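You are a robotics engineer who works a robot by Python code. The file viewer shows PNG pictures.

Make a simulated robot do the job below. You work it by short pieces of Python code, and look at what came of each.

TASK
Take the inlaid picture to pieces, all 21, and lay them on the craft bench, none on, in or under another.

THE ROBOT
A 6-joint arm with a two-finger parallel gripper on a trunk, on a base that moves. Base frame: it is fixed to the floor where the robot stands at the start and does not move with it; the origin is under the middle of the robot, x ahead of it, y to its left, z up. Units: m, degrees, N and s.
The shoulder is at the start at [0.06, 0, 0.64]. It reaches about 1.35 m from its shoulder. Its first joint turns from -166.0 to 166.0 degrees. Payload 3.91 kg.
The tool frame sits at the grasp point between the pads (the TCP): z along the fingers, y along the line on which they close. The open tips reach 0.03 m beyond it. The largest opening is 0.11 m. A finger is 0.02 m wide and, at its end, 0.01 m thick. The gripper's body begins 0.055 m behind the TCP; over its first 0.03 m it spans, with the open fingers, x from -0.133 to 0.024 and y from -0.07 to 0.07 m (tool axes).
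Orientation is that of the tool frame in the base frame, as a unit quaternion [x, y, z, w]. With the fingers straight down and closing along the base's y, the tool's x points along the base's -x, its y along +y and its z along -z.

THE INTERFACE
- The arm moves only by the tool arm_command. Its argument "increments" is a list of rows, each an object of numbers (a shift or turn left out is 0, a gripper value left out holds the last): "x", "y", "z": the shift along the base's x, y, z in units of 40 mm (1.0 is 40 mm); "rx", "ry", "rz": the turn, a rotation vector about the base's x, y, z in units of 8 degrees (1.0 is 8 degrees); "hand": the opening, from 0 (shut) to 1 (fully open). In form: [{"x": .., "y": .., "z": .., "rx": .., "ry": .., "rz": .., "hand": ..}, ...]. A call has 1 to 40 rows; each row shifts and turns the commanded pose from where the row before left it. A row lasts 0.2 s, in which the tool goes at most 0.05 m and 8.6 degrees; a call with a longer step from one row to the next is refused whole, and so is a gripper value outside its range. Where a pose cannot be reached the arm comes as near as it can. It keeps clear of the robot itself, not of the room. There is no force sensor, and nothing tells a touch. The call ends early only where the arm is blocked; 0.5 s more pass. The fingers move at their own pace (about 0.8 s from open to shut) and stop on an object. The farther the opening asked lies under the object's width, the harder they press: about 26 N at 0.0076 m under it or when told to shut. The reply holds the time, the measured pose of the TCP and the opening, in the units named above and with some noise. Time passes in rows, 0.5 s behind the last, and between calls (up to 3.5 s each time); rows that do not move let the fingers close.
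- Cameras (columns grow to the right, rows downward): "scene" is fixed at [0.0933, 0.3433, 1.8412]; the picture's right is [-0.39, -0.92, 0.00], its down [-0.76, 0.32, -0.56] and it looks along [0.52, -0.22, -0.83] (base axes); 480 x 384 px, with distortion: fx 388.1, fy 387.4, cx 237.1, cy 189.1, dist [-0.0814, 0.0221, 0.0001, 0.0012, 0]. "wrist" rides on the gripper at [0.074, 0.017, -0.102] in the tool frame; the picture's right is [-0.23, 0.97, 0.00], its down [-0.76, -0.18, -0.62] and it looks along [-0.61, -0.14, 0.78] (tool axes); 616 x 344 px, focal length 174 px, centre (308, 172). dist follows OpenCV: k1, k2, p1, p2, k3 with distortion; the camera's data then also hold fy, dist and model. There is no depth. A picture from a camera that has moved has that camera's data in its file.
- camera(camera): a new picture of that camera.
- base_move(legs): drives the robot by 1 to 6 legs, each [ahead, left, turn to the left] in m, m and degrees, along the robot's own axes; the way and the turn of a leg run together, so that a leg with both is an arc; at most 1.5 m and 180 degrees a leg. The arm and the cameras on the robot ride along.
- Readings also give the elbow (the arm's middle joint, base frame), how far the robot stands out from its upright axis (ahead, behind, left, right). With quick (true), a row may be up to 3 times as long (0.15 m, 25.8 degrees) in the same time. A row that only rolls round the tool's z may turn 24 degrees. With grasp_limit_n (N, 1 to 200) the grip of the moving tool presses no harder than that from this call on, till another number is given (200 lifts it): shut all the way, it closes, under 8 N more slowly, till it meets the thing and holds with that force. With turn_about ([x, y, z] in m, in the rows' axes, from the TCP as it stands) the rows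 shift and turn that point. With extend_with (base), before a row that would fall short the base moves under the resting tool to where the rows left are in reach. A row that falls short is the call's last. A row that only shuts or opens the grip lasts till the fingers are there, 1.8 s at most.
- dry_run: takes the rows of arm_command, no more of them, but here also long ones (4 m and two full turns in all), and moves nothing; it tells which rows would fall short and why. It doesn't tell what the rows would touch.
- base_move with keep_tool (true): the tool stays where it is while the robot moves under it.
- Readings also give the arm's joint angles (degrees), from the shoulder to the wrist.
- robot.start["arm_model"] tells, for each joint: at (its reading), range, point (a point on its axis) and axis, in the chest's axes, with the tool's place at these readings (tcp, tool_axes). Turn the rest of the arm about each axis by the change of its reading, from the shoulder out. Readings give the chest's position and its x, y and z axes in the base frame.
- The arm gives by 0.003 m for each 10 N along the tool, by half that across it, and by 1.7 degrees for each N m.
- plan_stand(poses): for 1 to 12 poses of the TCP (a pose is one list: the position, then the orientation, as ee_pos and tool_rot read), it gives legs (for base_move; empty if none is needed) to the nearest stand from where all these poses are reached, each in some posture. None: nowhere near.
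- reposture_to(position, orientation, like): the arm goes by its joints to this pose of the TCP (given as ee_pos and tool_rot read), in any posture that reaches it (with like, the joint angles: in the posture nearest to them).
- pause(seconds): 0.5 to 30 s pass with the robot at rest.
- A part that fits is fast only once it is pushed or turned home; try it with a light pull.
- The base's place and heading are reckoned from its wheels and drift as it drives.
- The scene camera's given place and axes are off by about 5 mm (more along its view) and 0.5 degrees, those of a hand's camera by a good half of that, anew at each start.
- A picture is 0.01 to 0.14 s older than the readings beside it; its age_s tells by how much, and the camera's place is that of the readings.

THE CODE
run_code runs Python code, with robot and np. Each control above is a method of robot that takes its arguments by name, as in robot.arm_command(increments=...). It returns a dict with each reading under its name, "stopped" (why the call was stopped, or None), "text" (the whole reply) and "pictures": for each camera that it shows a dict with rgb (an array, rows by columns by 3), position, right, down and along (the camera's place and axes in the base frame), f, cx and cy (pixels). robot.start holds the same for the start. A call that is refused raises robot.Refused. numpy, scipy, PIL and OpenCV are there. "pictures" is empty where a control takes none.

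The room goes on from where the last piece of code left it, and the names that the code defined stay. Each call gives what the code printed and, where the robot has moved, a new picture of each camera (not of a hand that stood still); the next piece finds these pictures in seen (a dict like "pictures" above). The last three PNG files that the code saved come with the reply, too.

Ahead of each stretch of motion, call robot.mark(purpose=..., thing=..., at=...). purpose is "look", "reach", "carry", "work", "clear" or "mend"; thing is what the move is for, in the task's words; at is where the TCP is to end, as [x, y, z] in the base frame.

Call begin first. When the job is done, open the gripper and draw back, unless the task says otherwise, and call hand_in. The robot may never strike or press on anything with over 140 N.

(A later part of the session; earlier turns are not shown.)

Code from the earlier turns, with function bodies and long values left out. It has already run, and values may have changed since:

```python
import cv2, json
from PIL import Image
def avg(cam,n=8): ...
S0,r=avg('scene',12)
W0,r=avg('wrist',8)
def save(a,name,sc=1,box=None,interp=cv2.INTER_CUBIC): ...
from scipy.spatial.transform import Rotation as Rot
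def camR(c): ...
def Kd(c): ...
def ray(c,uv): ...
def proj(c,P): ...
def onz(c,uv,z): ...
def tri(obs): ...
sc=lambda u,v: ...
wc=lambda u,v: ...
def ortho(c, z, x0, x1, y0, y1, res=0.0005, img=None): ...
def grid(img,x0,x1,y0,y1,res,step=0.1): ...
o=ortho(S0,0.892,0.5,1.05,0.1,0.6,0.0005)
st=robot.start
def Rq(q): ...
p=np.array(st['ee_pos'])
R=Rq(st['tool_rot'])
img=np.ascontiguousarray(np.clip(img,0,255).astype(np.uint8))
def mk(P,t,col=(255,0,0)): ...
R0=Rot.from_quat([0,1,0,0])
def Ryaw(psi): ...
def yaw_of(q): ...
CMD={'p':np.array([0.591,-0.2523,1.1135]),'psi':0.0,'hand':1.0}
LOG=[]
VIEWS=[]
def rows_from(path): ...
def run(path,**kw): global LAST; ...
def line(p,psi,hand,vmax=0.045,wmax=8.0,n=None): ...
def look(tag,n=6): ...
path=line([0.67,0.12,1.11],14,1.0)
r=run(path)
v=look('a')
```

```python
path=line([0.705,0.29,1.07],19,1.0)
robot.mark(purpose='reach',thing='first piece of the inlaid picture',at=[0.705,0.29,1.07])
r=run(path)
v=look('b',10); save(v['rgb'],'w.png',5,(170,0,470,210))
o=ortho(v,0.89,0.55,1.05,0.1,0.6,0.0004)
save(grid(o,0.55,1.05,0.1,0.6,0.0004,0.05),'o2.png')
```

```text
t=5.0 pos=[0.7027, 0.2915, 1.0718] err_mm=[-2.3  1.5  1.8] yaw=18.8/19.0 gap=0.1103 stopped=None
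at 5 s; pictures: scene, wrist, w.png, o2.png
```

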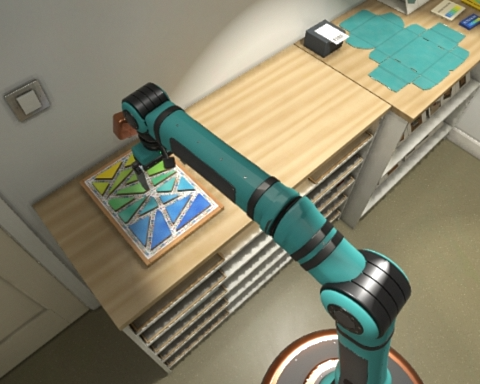

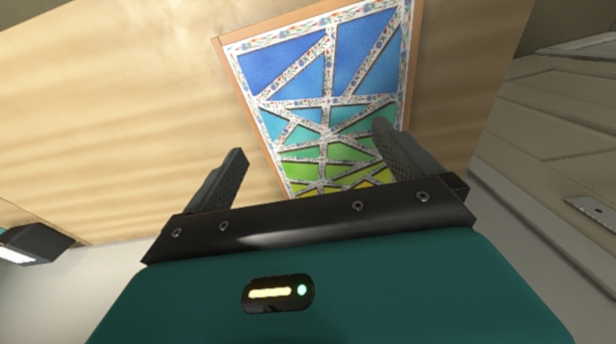

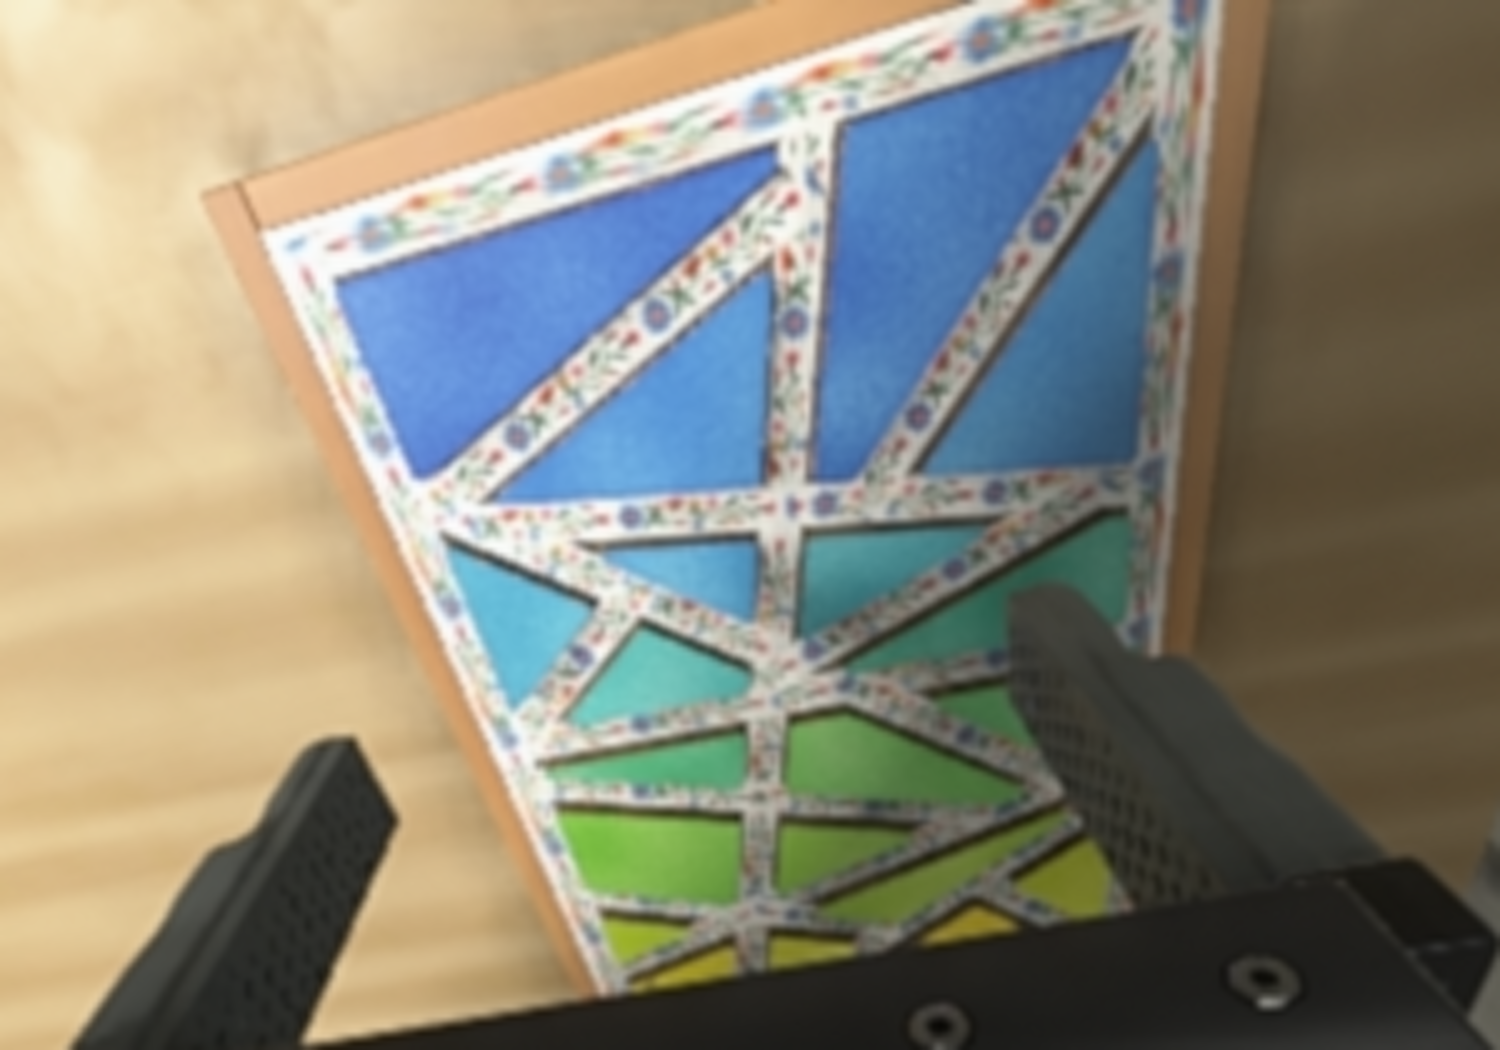

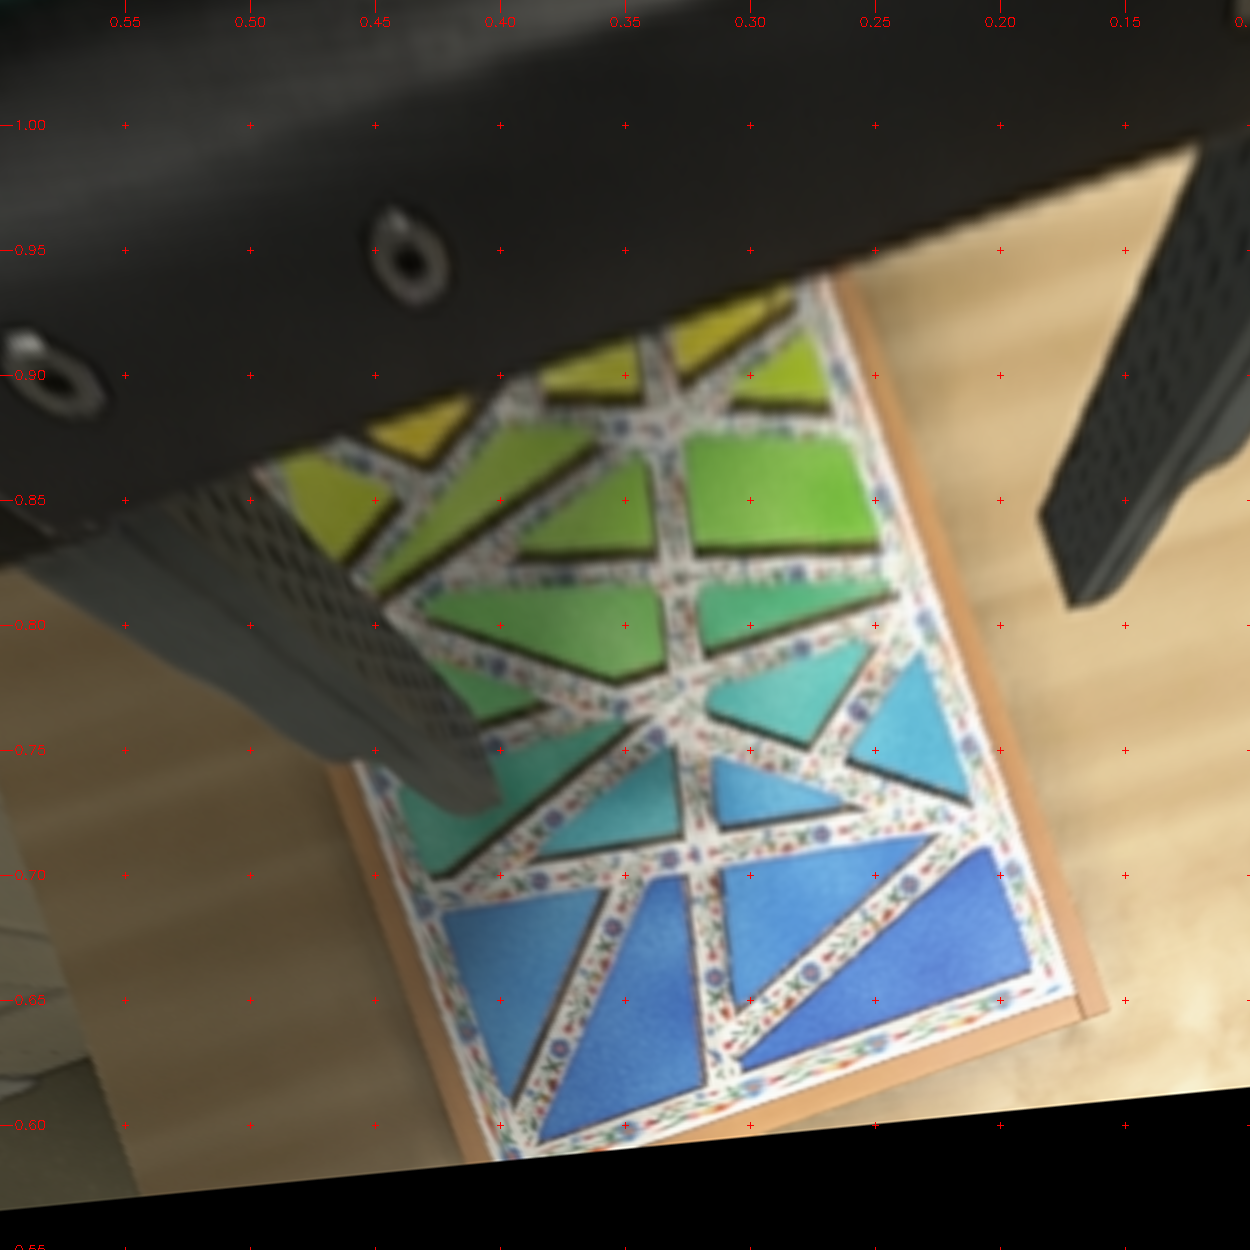

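```python
for i in range(3):
    r=robot.camera(camera='wrist');p=r['pictures']['wrist'];print(p['position'],p['right'],p['down'],p['along'], [k for k in r])
for v in VIEWS:
    R=Rq(v['q']); print(v['tag'],np.round(R.T@(v['position']-v['ee']),4),np.round((R.T@camR(v)).T,4).tolist())
v=VIEWS[-1];R=Rq(v['q'])
img=np.ascontiguousarray(np.clip(cv2.resize(v['rgb'][100:220,190:450],None,fx=6,fy=6,interpolation=cv2.INTER_CUBIC),0,255).astype(np.uint8))
for sy in(-1,1):
  for sx in(-1,1):
    for yy,zz in((0.055,0.03),(0.065,0.03),(0.055,0.0)):
        uv=proj(v,v['ee']+R@np.array([sx*0.01,sy*yy,zz]))[0]; print(sx,sy,yy,zz,np.round(uv,1))
        cv2.drawMarker(img,tuple(int(round(x)) for x in (uv-[190,100]+.5)*6-.5),(255,0,0),cv2.MARKER_CROSS,10,1)
Image.fromarray(img).save('w.png')
save(VIEWS[1]['rgb'],'w2.png',7,(320,0,525,200))
```

```text
[0.6272 0.2823 1.1745] [-9.850e-02  9.952e-01  4.000e-04] [0.7765 0.0765 0.6255] [ 0.6224  0.0619 -0.7803] ['stopped', 'text', 'taken', 'pictures']
[0.6272 0.2823 1.1745] [-9.850e-02  9.952e-01  4.000e-04] [0.7765 0.0765 0.6255] [ 0.6224  0.0619 -0.7803] ['stopped', 'text', 'taken', 'pictures']
[0.6272 0.2823 1.1745] [-9.850e-02  9.952e-01  4.000e-04] [0.7765 0.0765 0.6255] [ 0.6224  0.0619 -0.7803] ['stopped', 'text', 'taken', 'pictures']
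start [ 0.0738  0.0162 -0.102 ] [[-0.2279, 0.9737, -0.0055], [-0.7607, -0.1816, -0.6232], [-0.6078, -0.1379, 0.782]]
a [ 0.0752  0.0158 -0.1002] [[-0.2278, 0.9737, 0.0019], [-0.7618, -0.177, -0.6232], [-0.6065, -0.1434, 0.782]]
b [ 0.0742  0.0157 -0.1028] [[-0.2267, 0.974, 0.0017], [-0.7613, -0.1761, -0.624], [-0.6075, -0.1428, 0.7814]]
-1 -1 0.055 0.03 [255.6 165.3]
-1 -1 0.065 0.03 [245.9 167.2]
-1 -1 0.055 0.0 [246.9 187.3]
1 -1 0.055 0.03 [246.3 147.4]
1 -1 0.065 0.03 [235.9 149.6]
1 -1 0.055 0.0 [235.1 168.2]
-1 1 0.055 0.03 [375.2 142. ]
-1 1 0.065 0.03 [387.3 139.6]
-1 1 0.055 0.0 [387.7 162.3]
1 1 0.055 0.03 [375.4 120. ]
1 1 0.065 0.03 [388.6 117.2]
1 1 0.055 0.0 [389.2 138. ]
at 5 s; pictures: w.png, w2.png
```

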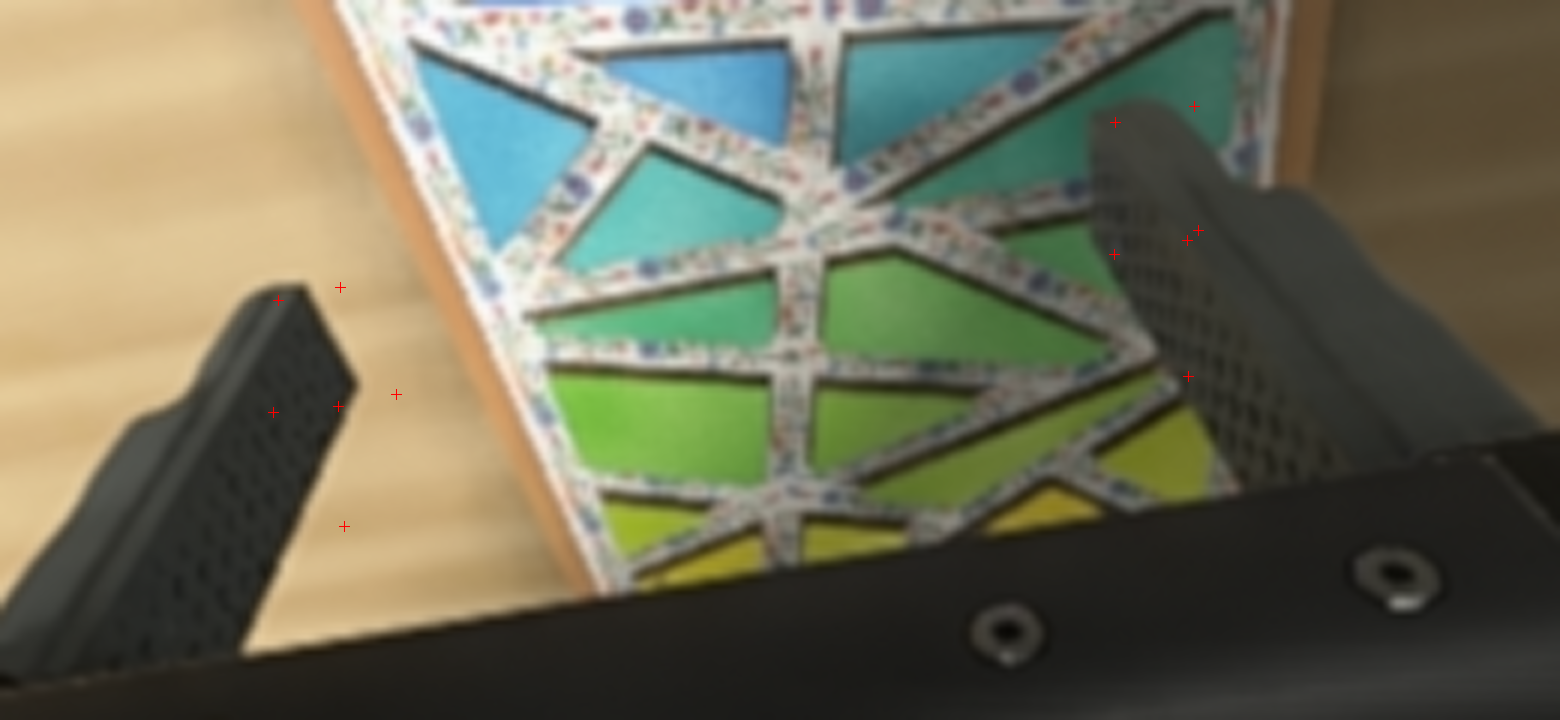

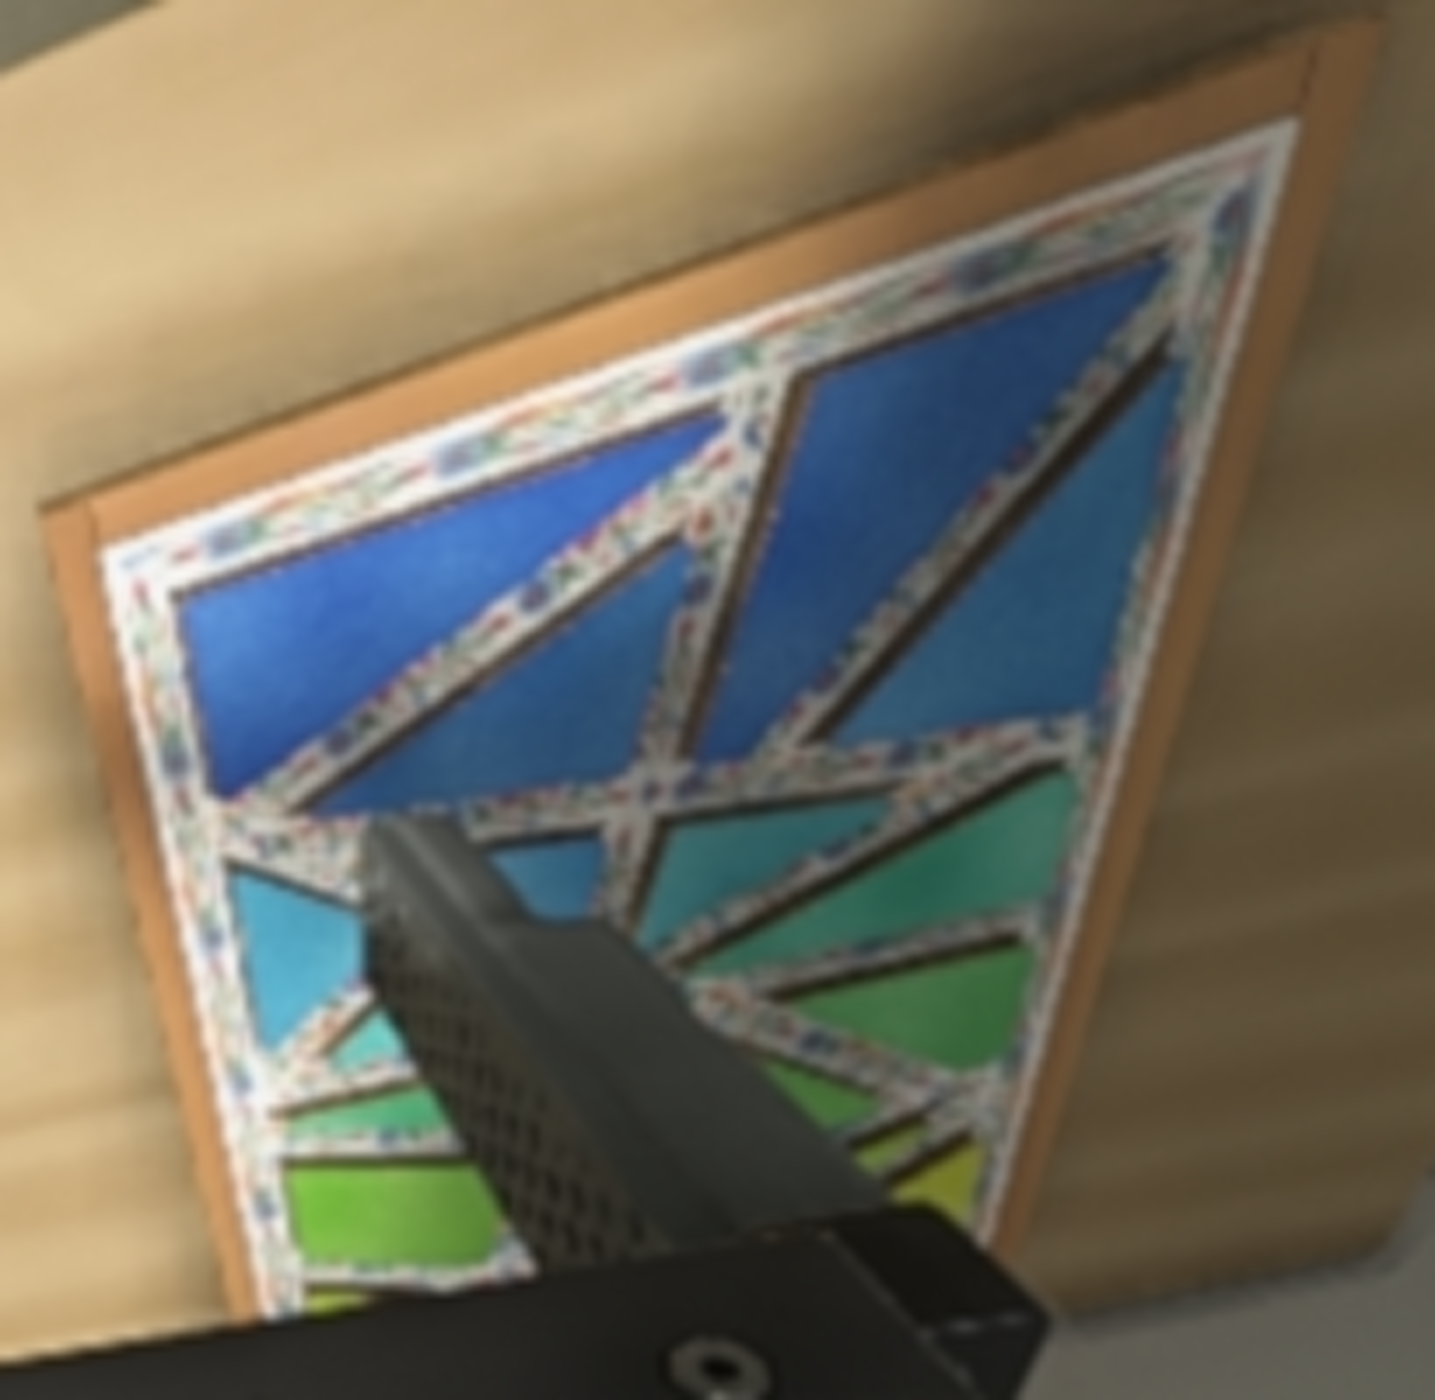

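```python
from scipy.optimize import least_squares
from scipy.ndimage import map_coordinates
print(LAST['pictures']['wrist']['position'], seen['wrist']['position'], VIEWS[-1]['position'])
init={1:[(540,195),(625,160),(641,207),(545,268)],
2:[(588,289),(650,240),(668,291)],
3:[(436,285),(505,200),(512,285)],
4:[(245,302),(430,236),(340,342)],
5:[(220,325),(318,370),(260,440)],
6:[(400,315),(486,318),(280,472)],
7:[(412,420),(517,333),(524,415)],
8:[(550,320),(680,322),(708,405),(556,410)],
9:[(300,453),(530,445),(533,508),(495,520)],
10:[(562,445),(715,435),(720,448),(567,495)],
11:[(550,532),(704,482),(648,572)],
12:[(688,587),(742,500),(782,615)],
13:[(282,505),(310,490),(435,540),(310,580)],
14:[(320,603),(515,550),(348,690)],
15:[(430,665),(538,558),(546,645)],
16:[(574,582),(680,622),(580,638)],
17:[(583,668),(745,648),(595,790)],
18:[(590,842),(798,652),(830,752)],
19:[(355,708),(482,692),(410,862)],
20:[(435,898),(530,680),(548,680),(565,850)]}
def ccw(P):
    P=np.array(P,float); a=np.sum(P[:,0]*np.roll(P[:,1],-1)-P[:,1]*np.roll(P[:,0],-1))
    return P if a>0 else P[::-1].copy()
POLY={k:ccw([(1.05-r*0.0005,0.6-c*0.0005) for c,r in v]) for k,v in init.items()}
# self mask of the wrist picture (hand body), fingers from gap
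BODY=np.array([(0,344),(84,344),(140,265),(170,213),(232,206),(398,179),(455,169),(472,186),(478,218),(474,228),(492,240),(576,344),(616,344)],np.int32)
MOUNT=np.zeros(6); SCN=np.zeros(6)
Rm0=None
def corr(v,m=None,s=None,d=None):
    c=dict(v); R=camR(v)
    if 'dist' in v:
        s=SCN if s is None else s
        c['position']=v['position']+s[:3]; R=Rot.from_rotvec(s[3:]).as_matrix()@R
    else:
        m=MOUNT if m is None else m
        Rt=R@RC.T   # tool rotation implied by the camera
        c['position']=v['position']+Rt@m[:3]; R=Rt@Rot.from_rotvec(m[3:]).as_matrix()@RC
    if d is not None:
        c['position']=c['position']+d[:3]; R=Rot.from_rotvec(d[3:]).as_matrix()@R
    c['right'],c['down'],c['along']=R.T
    return c
RC=np.mean([Rq(v['q']).T@camR(v) for v in VIEWS],0);U,_,Vt=np.linalg.svd(RC);RC=U@Vt
PC=np.array([0.074,0.017,-0.102])
def toolcam(m=None):
    m=MOUNT if m is None else m
    R=Rot.from_rotvec(m[3:]).as_matrix()@RC
    return {'position':PC+m[:3],'right':R[:,0],'down':R[:,1],'along':R[:,2],'f':174.4,'cx':308.,'cy':172.}
tips=[((-0.01,-0.0552,0.03),(357,385)),((0.01,-0.0552,0.03),(303,285)),((0.01,0.0552,0.03),(1090,115)),((-0.01,0.0552,0.03),(1090,228))]
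TIPS=[(np.array(P),(np.array(u)+.5)/6-.5+[190,100]) for P,u in tips]
def ftip(m): return np.concatenate([proj(toolcam(m),P)[0]-u for P,u in TIPS])
f=least_squares(lambda m:np.r_[ftip(m)/0.7,m[:3]/0.003,m[3:]/0.005],np.zeros(6))
MOUNT=f.x;print(np.round(MOUNT[:3]*1000,2),np.round(np.degrees(MOUNT[3:]),2),np.round(ftip(MOUNT),2))
def selfmask(v):
    M=np.zeros((344,616),np.uint8); cv2.fillPoly(M,[BODY],1)
    g=v['gap']/2;tc=toolcam()
    for sy in(-1,1):
        pts=[(x,sy*(g+t),z) for x in(-0.012,0.012) for t,z in((-0.001,0.032),(0.011,0.032),(0.022,0.008),(0.026,-0.055),(-0.001,-0.055))]
        cv2.fillConvexPoly(M,cv2.convexHull(proj(tc,pts).round().astype(np.int32)),1)
    return cv2.dilate(M,np.ones((5,5),np.uint8))
out=[]
for v in VIEWS[1:]:
    c=corr(v); o=ortho(c,0.892,0.55,1.0,0.13,0.55,0.0005); m=ortho(c,0.892,0.55,1.0,0.13,0.55,0.0005,selfmask(v))
    o=np.ascontiguousarray(np.clip(o*(1-0.5*(m[...,None]>0.5)),0,255).astype(np.uint8))
    for k,P in POLY.items(): cv2.polylines(o,[np.c_[(0.55-P[:,1])/0.0005,(1.0-P[:,0])/0.0005].round().astype(np.int32)],True,(255,0,0),1)
    out.append(o)
save(np.hstack(out),'o2.png')
```

```text
Traceback (most recent call last):
  File "code9", line 4, in <module>
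    print(LAST['pictures']['wrist']['position'], seen['wrist']['position'], VIEWS[-1]['position'])
          ~~~~~~~~~~~~~~~~^^^^^^^^^
KeyError: 'wrist'
at 5 s; pictures: none, as the robot has not moved
```

```python
from scipy.optimize import least_squares
from scipy.ndimage import map_coordinates
print(list(LAST['pictures']), seen['wrist']['position'] if 'wrist' in seen else None, VIEWS[-1]['position'])
init={1:[(540,195),(625,160),(641,207),(545,268)],
2:[(588,289),(650,240),(668,291)],
3:[(436,285),(505,200),(512,285)],
4:[(245,302),(430,236),(340,342)],
5:[(220,325),(318,370),(260,440)],
6:[(400,315),(486,318),(280,472)],
7:[(412,420),(517,333),(524,415)],
8:[(550,320),(680,322),(708,405),(556,410)],
9:[(300,453),(530,445),(533,508),(495,520)],
10:[(562,445),(715,435),(720,448),(567,495)],
11:[(550,532),(704,482),(648,572)],
12:[(688,587),(742,500),(782,615)],
13:[(282,505),(310,490),(435,540),(310,580)],
14:[(320,603),(515,550),(348,690)],
15:[(430,665),(538,558),(546,645)],
16:[(574,582),(680,622),(580,638)],
17:[(583,668),(745,648),(595,790)],
18:[(590,842),(798,652),(830,752)],
19:[(355,708),(482,692),(410,862)],
20:[(435,898),(530,680),(548,680),(565,850)]}
def ccw(P):
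    P=np.array(P,float); a=np.sum(P[:,0]*np.roll(P[:,1],-1)-P[:,1]*np.roll(P[:,0],-1))
    return P if a>0 else P[::-1].copy()
POLY={k:ccw([(1.05-r*0.0005,0.6-c*0.0005) for c,r in v]) for k,v in init.items()}
BODY=np.array([(0,344),(84,344),(140,265),(170,213),(232,206),(398,179),(455,169),(472,186),(478,218),(474,228),(492,240),(576,344),(616,344)],np.int32)
MOUNT=np.zeros(6); SCN=np.zeros(6)
def corr(v,m=None,s=None,d=None):
    c=dict(v); R=camR(v)
    if 'dist' in v:
        s=SCN if s is None else s
        c['position']=v['position']+s[:3]; R=Rot.from_rotvec(s[3:]).as_matrix()@R
    else:
        m=MOUNT if m is None else m
        Rt=R@RC.T   # tool rotation implied by the camera
        c['position']=v['position']+Rt@m[:3]; R=Rt@Rot.from_rotvec(m[3:]).as_matrix()@RC
    if d is not None:
        c['position']=c['position']+d[:3]; R=Rot.from_rotvec(d[3:]).as_matrix()@R
    c['right'],c['down'],c['along']=R.T
    return c
RC=np.mean([Rq(v['q']).T@camR(v) for v in VIEWS],0);U,_,Vt=np.linalg.svd(RC);RC=U@Vt
PC=np.array([0.074,0.017,-0.102])
def toolcam(m=None):
    m=MOUNT if m is None else m
    R=Rot.from_rotvec(m[3:]).as_matrix()@RC
    return {'position':PC+m[:3],'right':R[:,0],'down':R[:,1],'along':R[:,2],'f':174.4,'cx':308.,'cy':172.}
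tips=[((-0.01,-0.0552,0.03),(357,385)),((0.01,-0.0552,0.03),(303,285)),((0.01,0.0552,0.03),(1090,115)),((-0.01,0.0552,0.03),(1090,228))]
TIPS=[(np.array(P),(np.array(u)+.5)/6-.5+[190,100]) for P,u in tips]
def ftip(m): return np.concatenate([proj(toolcam(m),P)[0]-u for P,u in TIPS])
f=least_squares(lambda m:np.r_[ftip(m)/0.7,m[:3]/0.003,m[3:]/0.005],np.zeros(6))
MOUNT=f.x;print(np.round(MOUNT[:3]*1000,2),np.round(np.degrees(MOUNT[3:]),2),np.round(ftip(MOUNT),2))
def selfmask(v):
    M=np.zeros((344,616),np.uint8); cv2.fillPoly(M,[BODY],1)
    g=v['gap']/2;tc=toolcam()
    for sy in(-1,1):
        pts=[(x,sy*(g+t),z) for x in(-0.012,0.012) for t,z in((-0.001,0.032),(0.011,0.032),(0.022,0.008),(0.026,-0.055),(-0.001,-0.055))]
        cv2.fillConvexPoly(M,cv2.convexHull(proj(tc,pts).round().astype(np.int32)),1)
    return cv2.dilate(M,np.ones((5,5),np.uint8))
out=[]
for v in VIEWS[1:]:
    c=corr(v); o=ortho(c,0.892,0.55,1.0,0.13,0.55,0.0005); m=ortho(c,0.892,0.55,1.0,0.13,0.55,0.0005,selfmask(v))
    o=np.ascontiguousarray(np.clip(o*(1-0.5*(m[...,None]>0.5)),0,255).astype(np.uint8))
    for k,P in POLY.items(): cv2.polylines(o,[np.c_[(0.55-P[:,1])/0.0005,(1.0-P[:,0])/0.0005].round().astype(np.int32)],True,(255,0,0),1)
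    out.append(o)
save(np.hstack(out),'o2.png')
```

```text
[] [0.6272 0.2823 1.1745] [0.6272 0.2823 1.1745]
[-2.85  1.99  0.35] [-0.17 -0.14  0.08] [ 0.81  0.55 -0.21 -1.02 -0.3  -1.5  -0.08  2.2 ]
at 5 s; pictures: o2.png
```

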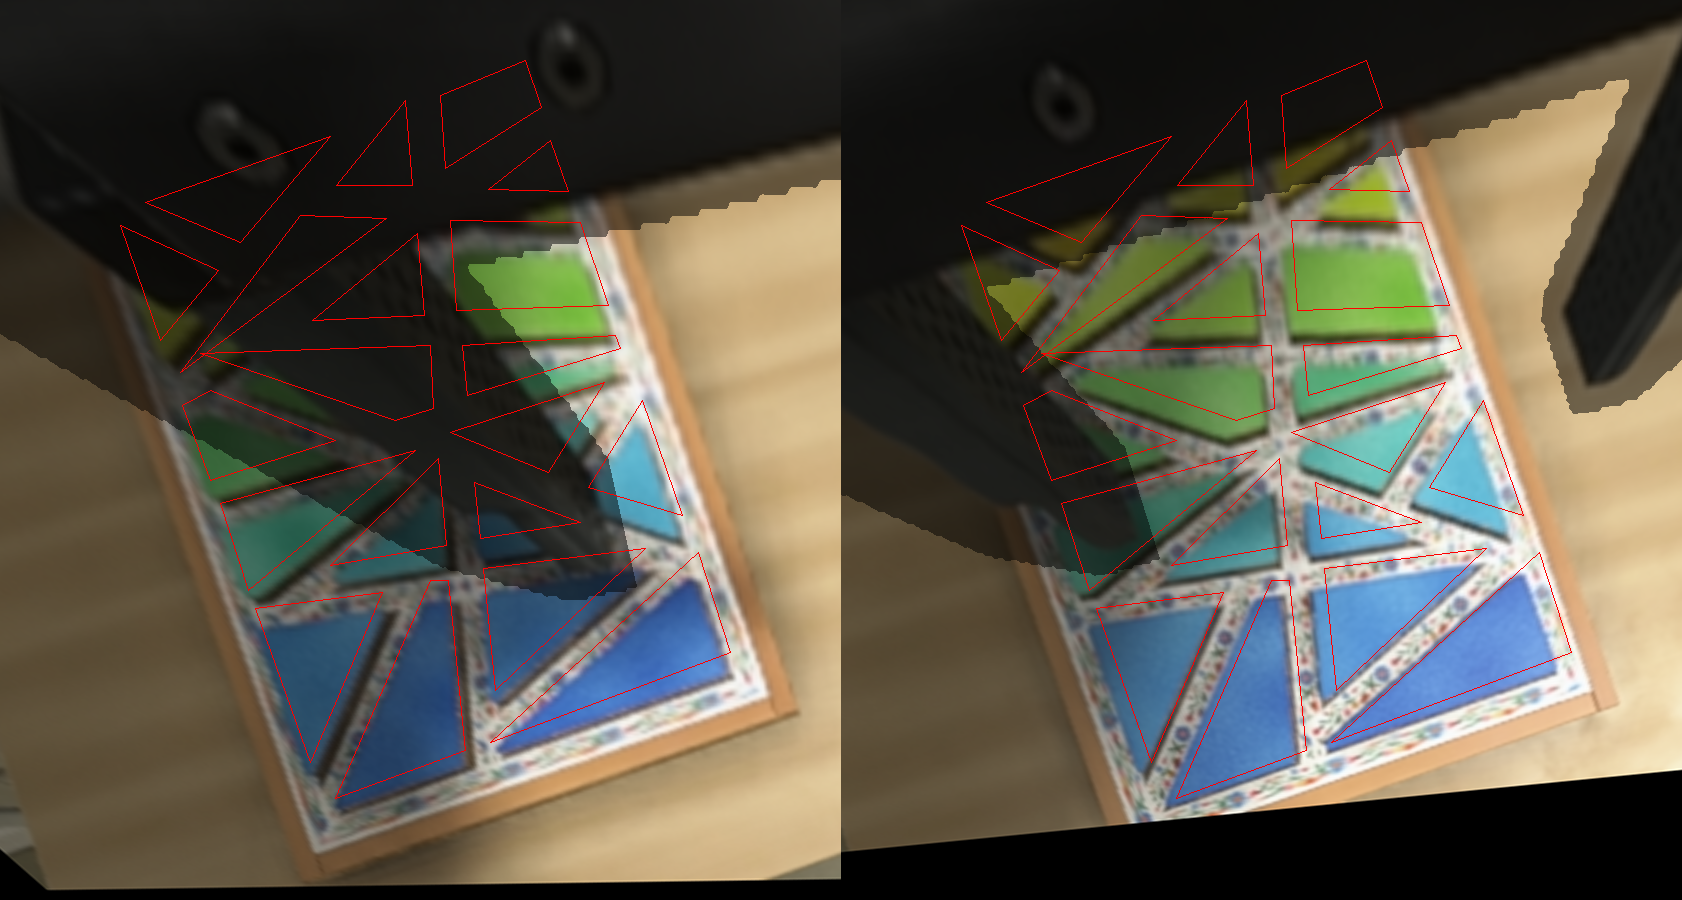

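```python
ac=lambda u,v:np.array([320+(u+.5)/7-.5,(v+.5)/7-.5])
bc=lambda u,v:np.array([170+(u+.5)/5-.5,(v+.5)/5-.5])
F={'wNR':dict(s=(1188,652),w=(535,440),a=(100,552),b=(263,232)),
'wNL':dict(s=(625,1075),a=(1298,120)),
'wFR':dict(s=(645,118),w=(305,1445)),
'fNR':dict(s=(1228,655),w=(452,415),a=(42,515),b=(203,195)),
'fNRb':dict(s=(1228,672),w=(385,410),a=(40,503)),
'p18':dict(s=(1125,635),w=(665,478),a=(183,603),b=(336,283)),
'p20':dict(s=(812,878),a=(805,378),b=(840,127)),
'p19':dict(s=(472,815),a=(1100,708),b=(1137,463)),
'p17':dict(s=(765,655),a=(640,785),b=(763,485)),
'p8r':dict(s=(818,328),w=(470,1120),a=(288,1168),b=(558,812)),
'p8l':dict(s=(638,395),w=(805,1060),b=(742,822)),
'p12':dict(s=(998,512),w=(575,778),a=(232,872),b=(447,545)),
'p9':dict(s=(585,537),b=(847,716)),
'p4':dict(s=(338,425),b=(982,908)),
'p15':dict(s=(700,648),a=(668,828),b=(805,537))}
cams={'s':(S0,sc),'w':(VIEWS[0],wc),'a':(VIEWS[1],ac),'b':(VIEWS[2],bc)}
names=list(F)
X0=np.array([tri([(cams[c][0],cams[c][1](*u)) for c,u in F[n].items()])[0] for n in names])
def res(x):
    m=x[:6];s=x[6:12];D=x[12:30].reshape(3,6);X=x[30:].reshape(-1,3)
    cc={'s':corr(S0,m,s),'w':corr(VIEWS[0],m,s,D[0]),'a':corr(VIEWS[1],m,s,D[1]),'b':corr(VIEWS[2],m,s,D[2])}
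    r=[(proj(cc[c],X[i])[0]-cams[c][1](*u))/0.5 for i,n in enumerate(names) for c,u in F[n].items()]
    return np.r_[np.concatenate(r),ftip(m)/1.5,m[:3]/0.003,m[3:]/0.005,s[:3]/0.006,s[3:]/0.009,(D[:,:3]/0.0007).ravel(),(D[:,3:]/0.002).ravel()]
f=least_squares(res,np.r_[MOUNT,np.zeros(24),X0.ravel()],x_scale=0.001)
x=f.x;print(f.cost,len(f.fun))
print('mount',np.round(x[:3]*1000,1),np.round(np.degrees(x[3:6]),2),'scene',np.round(x[6:9]*1000,1),np.round(np.degrees(x[9:12]),2))
print(np.round(x[12:30].reshape(3,6)*[1000,1000,1000,57.3,57.3,57.3],2)); print(np.round(ftip(x[:6]),2))
C=np.sqrt(np.diag(np.linalg.inv(f.jac.T@f.jac)))
for i,n in enumerate(names): print(n,np.round(x[30:].reshape(-1,3)[i],4),np.round(C[30:].reshape(-1,3)[i]*1000,1))
MOUNT=x[:6].copy();SCN=x[6:12].copy()
```

```text
22.464996605710265 130
mount [-2.5  2.5  0.6] [ 0.13 -0.24 -0.05] scene [-0.8 -0.6  3.7] [ 0.33  0.52 -0.01]
[[-0.16 -0.1  -0.11 -0.03  0.02  0.02]
 [ 0.37  0.59  0.1   0.07 -0.09  0.01]
 [-0.2  -0.48 -0.04 -0.07  0.04 -0.02]]
[ 0.89  0.29 -0.06 -1.26 -0.1  -1.13  0.03  2.55]
wNR [0.6562 0.1683 0.8782] [1.5 1.2 2.2]
wNL [0.5737 0.4044 0.8771] [1.6 1.9 3.1]
wFR [0.9798 0.2824 0.8806] [3.  2.3 3.3]
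fNR [0.6493 0.1532 0.8751] [1.5 1.2 2.1]
fNRb [0.6495 0.1542 0.8607] [1.6 1.4 2.4]
p18 [0.6659 0.1886 0.8862] [1.5 1.2 2.2]
p20 [0.6187 0.3221 0.8803] [1.5 1.3 2.9]
p19 [0.6874 0.4283 0.886 ] [1.7 1.9 3.2]
p17 [0.7052 0.3134 0.8922] [1.7 1.3 3.1]
p8r [0.8404 0.2503 0.8849] [2.  1.4 2.5]
p8l [0.838  0.3249 0.8854] [2.2 1.6 2.7]
p12 [0.7352 0.2135 0.8854] [1.6 1.2 2.3]
p9 [0.7867 0.3591 0.8819] [4.4 2.  7.1]
p4 [0.8651 0.433  0.8948] [4.6 2.6 5.5]
p15 [0.7217 0.3316 0.883 ] [1.9 1.5 3.3]
at 5 s; pictures: none, as the robot has not moved
```

```python
ZT=0.886
POLY={k:onz(corr(S0),proj(S0,np.c_[P,np.full(len(P),0.892)]),ZT)[:,:2] for k,P in POLY.items()}
S0['tag']='S0';S0['d']=np.zeros(6)
for v,d in zip(VIEWS,x[12:30].reshape(3,6)): v['d']=d.copy()
def cam(v): return corr(v,d=v.get('d'))
def lines_of(P):
    Q=np.roll(P,-1,0);t=Q-P;n=np.c_[t[:,1],-t[:,0]];n/=np.linalg.norm(n,axis=1)[:,None]
    return n,np.sum(n*P,1)
def poly_of(n,d):
    return np.array([np.linalg.solve([n[i-1],n[i]],[d[i-1],d[i]]) for i in range(len(n))])
def samp(img,uv,order=1):
    return np.stack([map_coordinates(img[...,c],[uv[...,1],uv[...,0]],order=order,mode='nearest') for c in range(3)],-1)
def vmask(v):
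    if 'mask' not in v: v['mask']=np.zeros(v['rgb'].shape[:2],np.uint8) if 'dist' in v else selfmask(v)
    return v['mask']
def visible(v,uv):
    M=vmask(v);H,W=M.shape
    ok=np.isfinite(uv).all(-1); u=np.nan_to_num(uv,nan=-5)
    ok&=(u[...,0]>1)&(u[...,0]<W-2)&(u[...,1]>1)&(u[...,1]<H-2)
    ui=np.clip(u.round().astype(int),0,[W-1,H-1])
    return ok&(M[ui[...,1],ui[...,0]]==0)
def measure(v,P,z,rng=2.5,step=0.003):
    c=cam(v);n,d=lines_of(P);out=[]
    img=v['rgb']
    cen=P.mean(0)
    for i in range(len(P)):
        a,b=P[i],P[(i+1)%len(P)];L=np.linalg.norm(b-a)
        m=max(int(L/step),1)
        for t in (np.arange(m)+.5)/m:
            X=a+(b-a)*t
            uv=proj(c,[[*X,z],[*(X+(b-a)/L*1e-3),z],[*(X+n[i]*1e-3),z]])
            if not np.isfinite(uv).all(): continue
            tt=uv[1]-uv[0];tt/=np.linalg.norm(tt);nn=np.array([tt[1],-tt[0]])
            sc_=nn@(uv[2]-uv[0])
            if sc_<0: nn=-nn;sc_=-sc_
            s=np.arange(-rng-1,rng+1.01,0.25);U=uv[0]+s[:,None]*nn
            if not visible(v,U).all(): continue
            Xi=onz(c,uv[0]-nn*2.2,z)[0,:2]
            oth=np.delete(d-n@Xi,i)
            if oth.min()<0.0012/ max(sc_,0.3): continue
            col=samp(img,U);ci=samp(img,(uv[0]-nn*2.2)[None])[0]
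            ch=col-col.mean(1)[:,None];k=ci-ci.mean()
            if np.linalg.norm(k)<15: continue
            al=ch@k/(k@k)
            lo=max(min(al[s>0].min(),0.45),-0.3);th=(1+lo)/2
            idx=np.where((al[:-1]>=th)&(al[1:]<th)&(np.abs(s[:-1])<=rng))[0]
            if not len(idx) or al[s>0].min()>0.5: continue
            j=idx[0];so=s[j]+0.25*(al[j]-th)/(al[j]-al[j+1])
            out.append((i,*(uv[0]+so*nn),sc_*1000))
    return np.array(out).reshape(-1,4)
def joint(views,keys,free_mount=True,rng=2.5,verbose=True):
    global ZT,MOUNT,SCN,BIAS
    obs=[];off={};x0=[];o=0
    for k in keys:
        n,d=lines_of(POLY[k]);mid=(POLY[k]+np.roll(POLY[k],-1,0))/2;off[k]=o;o+=len(n)
        x0+= [(np.arctan2(a[1],a[0]),*m_) for a,m_ in zip(n,mid)]
    x0=np.array(x0);NL=len(x0)
    for v in views:
        E=[]
        for k in keys:
            if k in v.get('gone',()): continue
            e=measure(v,POLY[k],ZT,rng);e[:,0]+=off[k];E.append(e)
        obs.append(np.vstack(E))
    nv=len(views)
    def res(x):
        m=x[:6];s=x[6:12];z=x[12];bw,bs=x[13:15];D=x[15:15+6*nv].reshape(nv,6);Lp=x[15+6*nv:].reshape(NL,2);r=[]
        th=x0[:,0]+Lp[:,0];N=np.c_[np.cos(th),np.sin(th)]
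        for v,e,d in zip(views,obs,D):
            if not len(e): continue
            X=onz(corr(v,m,s,d),e[:,1:3],z)[:,:2];i=e[:,0].astype(int)
            q=(np.sum((X-x0[i,1:])*N[i],1)-Lp[i,1])*e[:,3]-(bs if 'dist' in v else bw)
            q=q/0.3; q=np.sign(q)*np.sqrt(2*(np.sqrt(1+q*q)-1))*0.6
            r.append(q)
        return np.r_[np.concatenate(r),ftip(m)/1.5,m[:3]/0.003,m[3:]/0.005,s[:3]/0.006,s[3:]/0.009,bw/0.15,bs/0.2,(D[:,:3]/0.0006).ravel(),(D[:,3:]/0.0015).ravel(),Lp[:,0]/0.1,Lp[:,1]/0.004]
    xi=np.r_[MOUNT,SCN,ZT,0,0,np.concatenate([v.get('d',np.zeros(6)) for v in views]),np.zeros(2*NL)]
    f=least_squares(res,xi,x_scale='jac',max_nfev=12);x=f.x
    MOUNT=x[:6].copy();SCN=x[6:12].copy();ZT=x[12];BIAS=x[13:15]
    for v,d in zip(views,x[15:15+6*nv].reshape(nv,6)): v['d']=d.copy()
    Lp=x[15+6*nv:].reshape(NL,2);th=x0[:,0]+Lp[:,0];N=np.c_[np.cos(th),np.sin(th)];Dd=np.sum(N*x0[:,1:],1)+Lp[:,1]
    for k in keys:
        sl=slice(off[k],off[k]+len(POLY[k]));POLY[k]=poly_of(N[sl],Dd[sl])
    if verbose:
        C=np.sqrt(np.diag(np.linalg.inv(f.jac.T@f.jac)))
        print('n',[len(e) for e in obs],'cost',round(f.cost,1),'ZT',round(ZT,4),'+-',round(C[12]*1000,1),'bias',np.round(BIAS,2),'mount',np.round(MOUNT[:3]*1000,1),'+-',np.round(C[:3]*1000,1),np.round(np.degrees(MOUNT[3:]),2),'scene',np.round(SCN[:3]*1000,1),np.round(np.degrees(SCN[3:]),2))
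    return obs
import time;t0=time.time()
for it in range(3): obs=joint([S0]+VIEWS,list(POLY),rng=3 if it==0 else 2.2)
print(time.time()-t0)
def show(v,x0=0.55,x1=1.0,y0=0.13,y1=0.55,res=0.0004,z=None,polys=None):
    c=cam(v);o=np.ascontiguousarray(np.clip(ortho(c,ZT if z is None else z,x0,x1,y0,y1,res),0,255).astype(np.uint8))
    for k,P in (POLY if polys is None else polys).items():
        q=np.c_[(y1-P[:,1])/res,(x1-P[:,0])/res]
        cv2.polylines(o,[(q*16).round().astype(np.int32)],True,(255,0,0),1,cv2.LINE_AA,4);cv2.putText(o,str(k),tuple(int(a) for a in q.mean(0)-[8,-4]),0,0.5,(0,0,0),1)
    return o
save(show(S0),'o1.png');save(show(VIEWS[2]),'o2.png')
```

```text
n [931, 336, 432, 824] cost 150.1 ZT 0.8869 +- 1.4 bias [ 0.01 -0.03] mount [-3.   2.2  0.5] +- [0.7 0.6 1.2] [ 0.03 -0.18 -0.03] scene [-5.3  2.4 -6.6] [ 0.31  0.03 -0.26]
n [986, 360, 450, 865] cost 123.1 ZT 0.887 +- 1.4 bias [-0.01 -0.04] mount [-3.   2.1  0.5] +- [0.7 0.6 1.2] [ 0.02 -0.15 -0.03] scene [-4.9  3.  -6.1] [ 0.29  0.06 -0.28]
n [990, 361, 450, 868] cost 122.7 ZT 0.8871 +- 1.4 bias [-0.01 -0.04] mount [-3.   2.2  0.4] +- [0.7 0.6 1.2] [ 0.01 -0.14 -0.03] scene [-4.7  3.  -5.9] [ 0.28  0.08 -0.28]
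26.915574073791504
at 5 s; pictures: o1.png, o2.png
```

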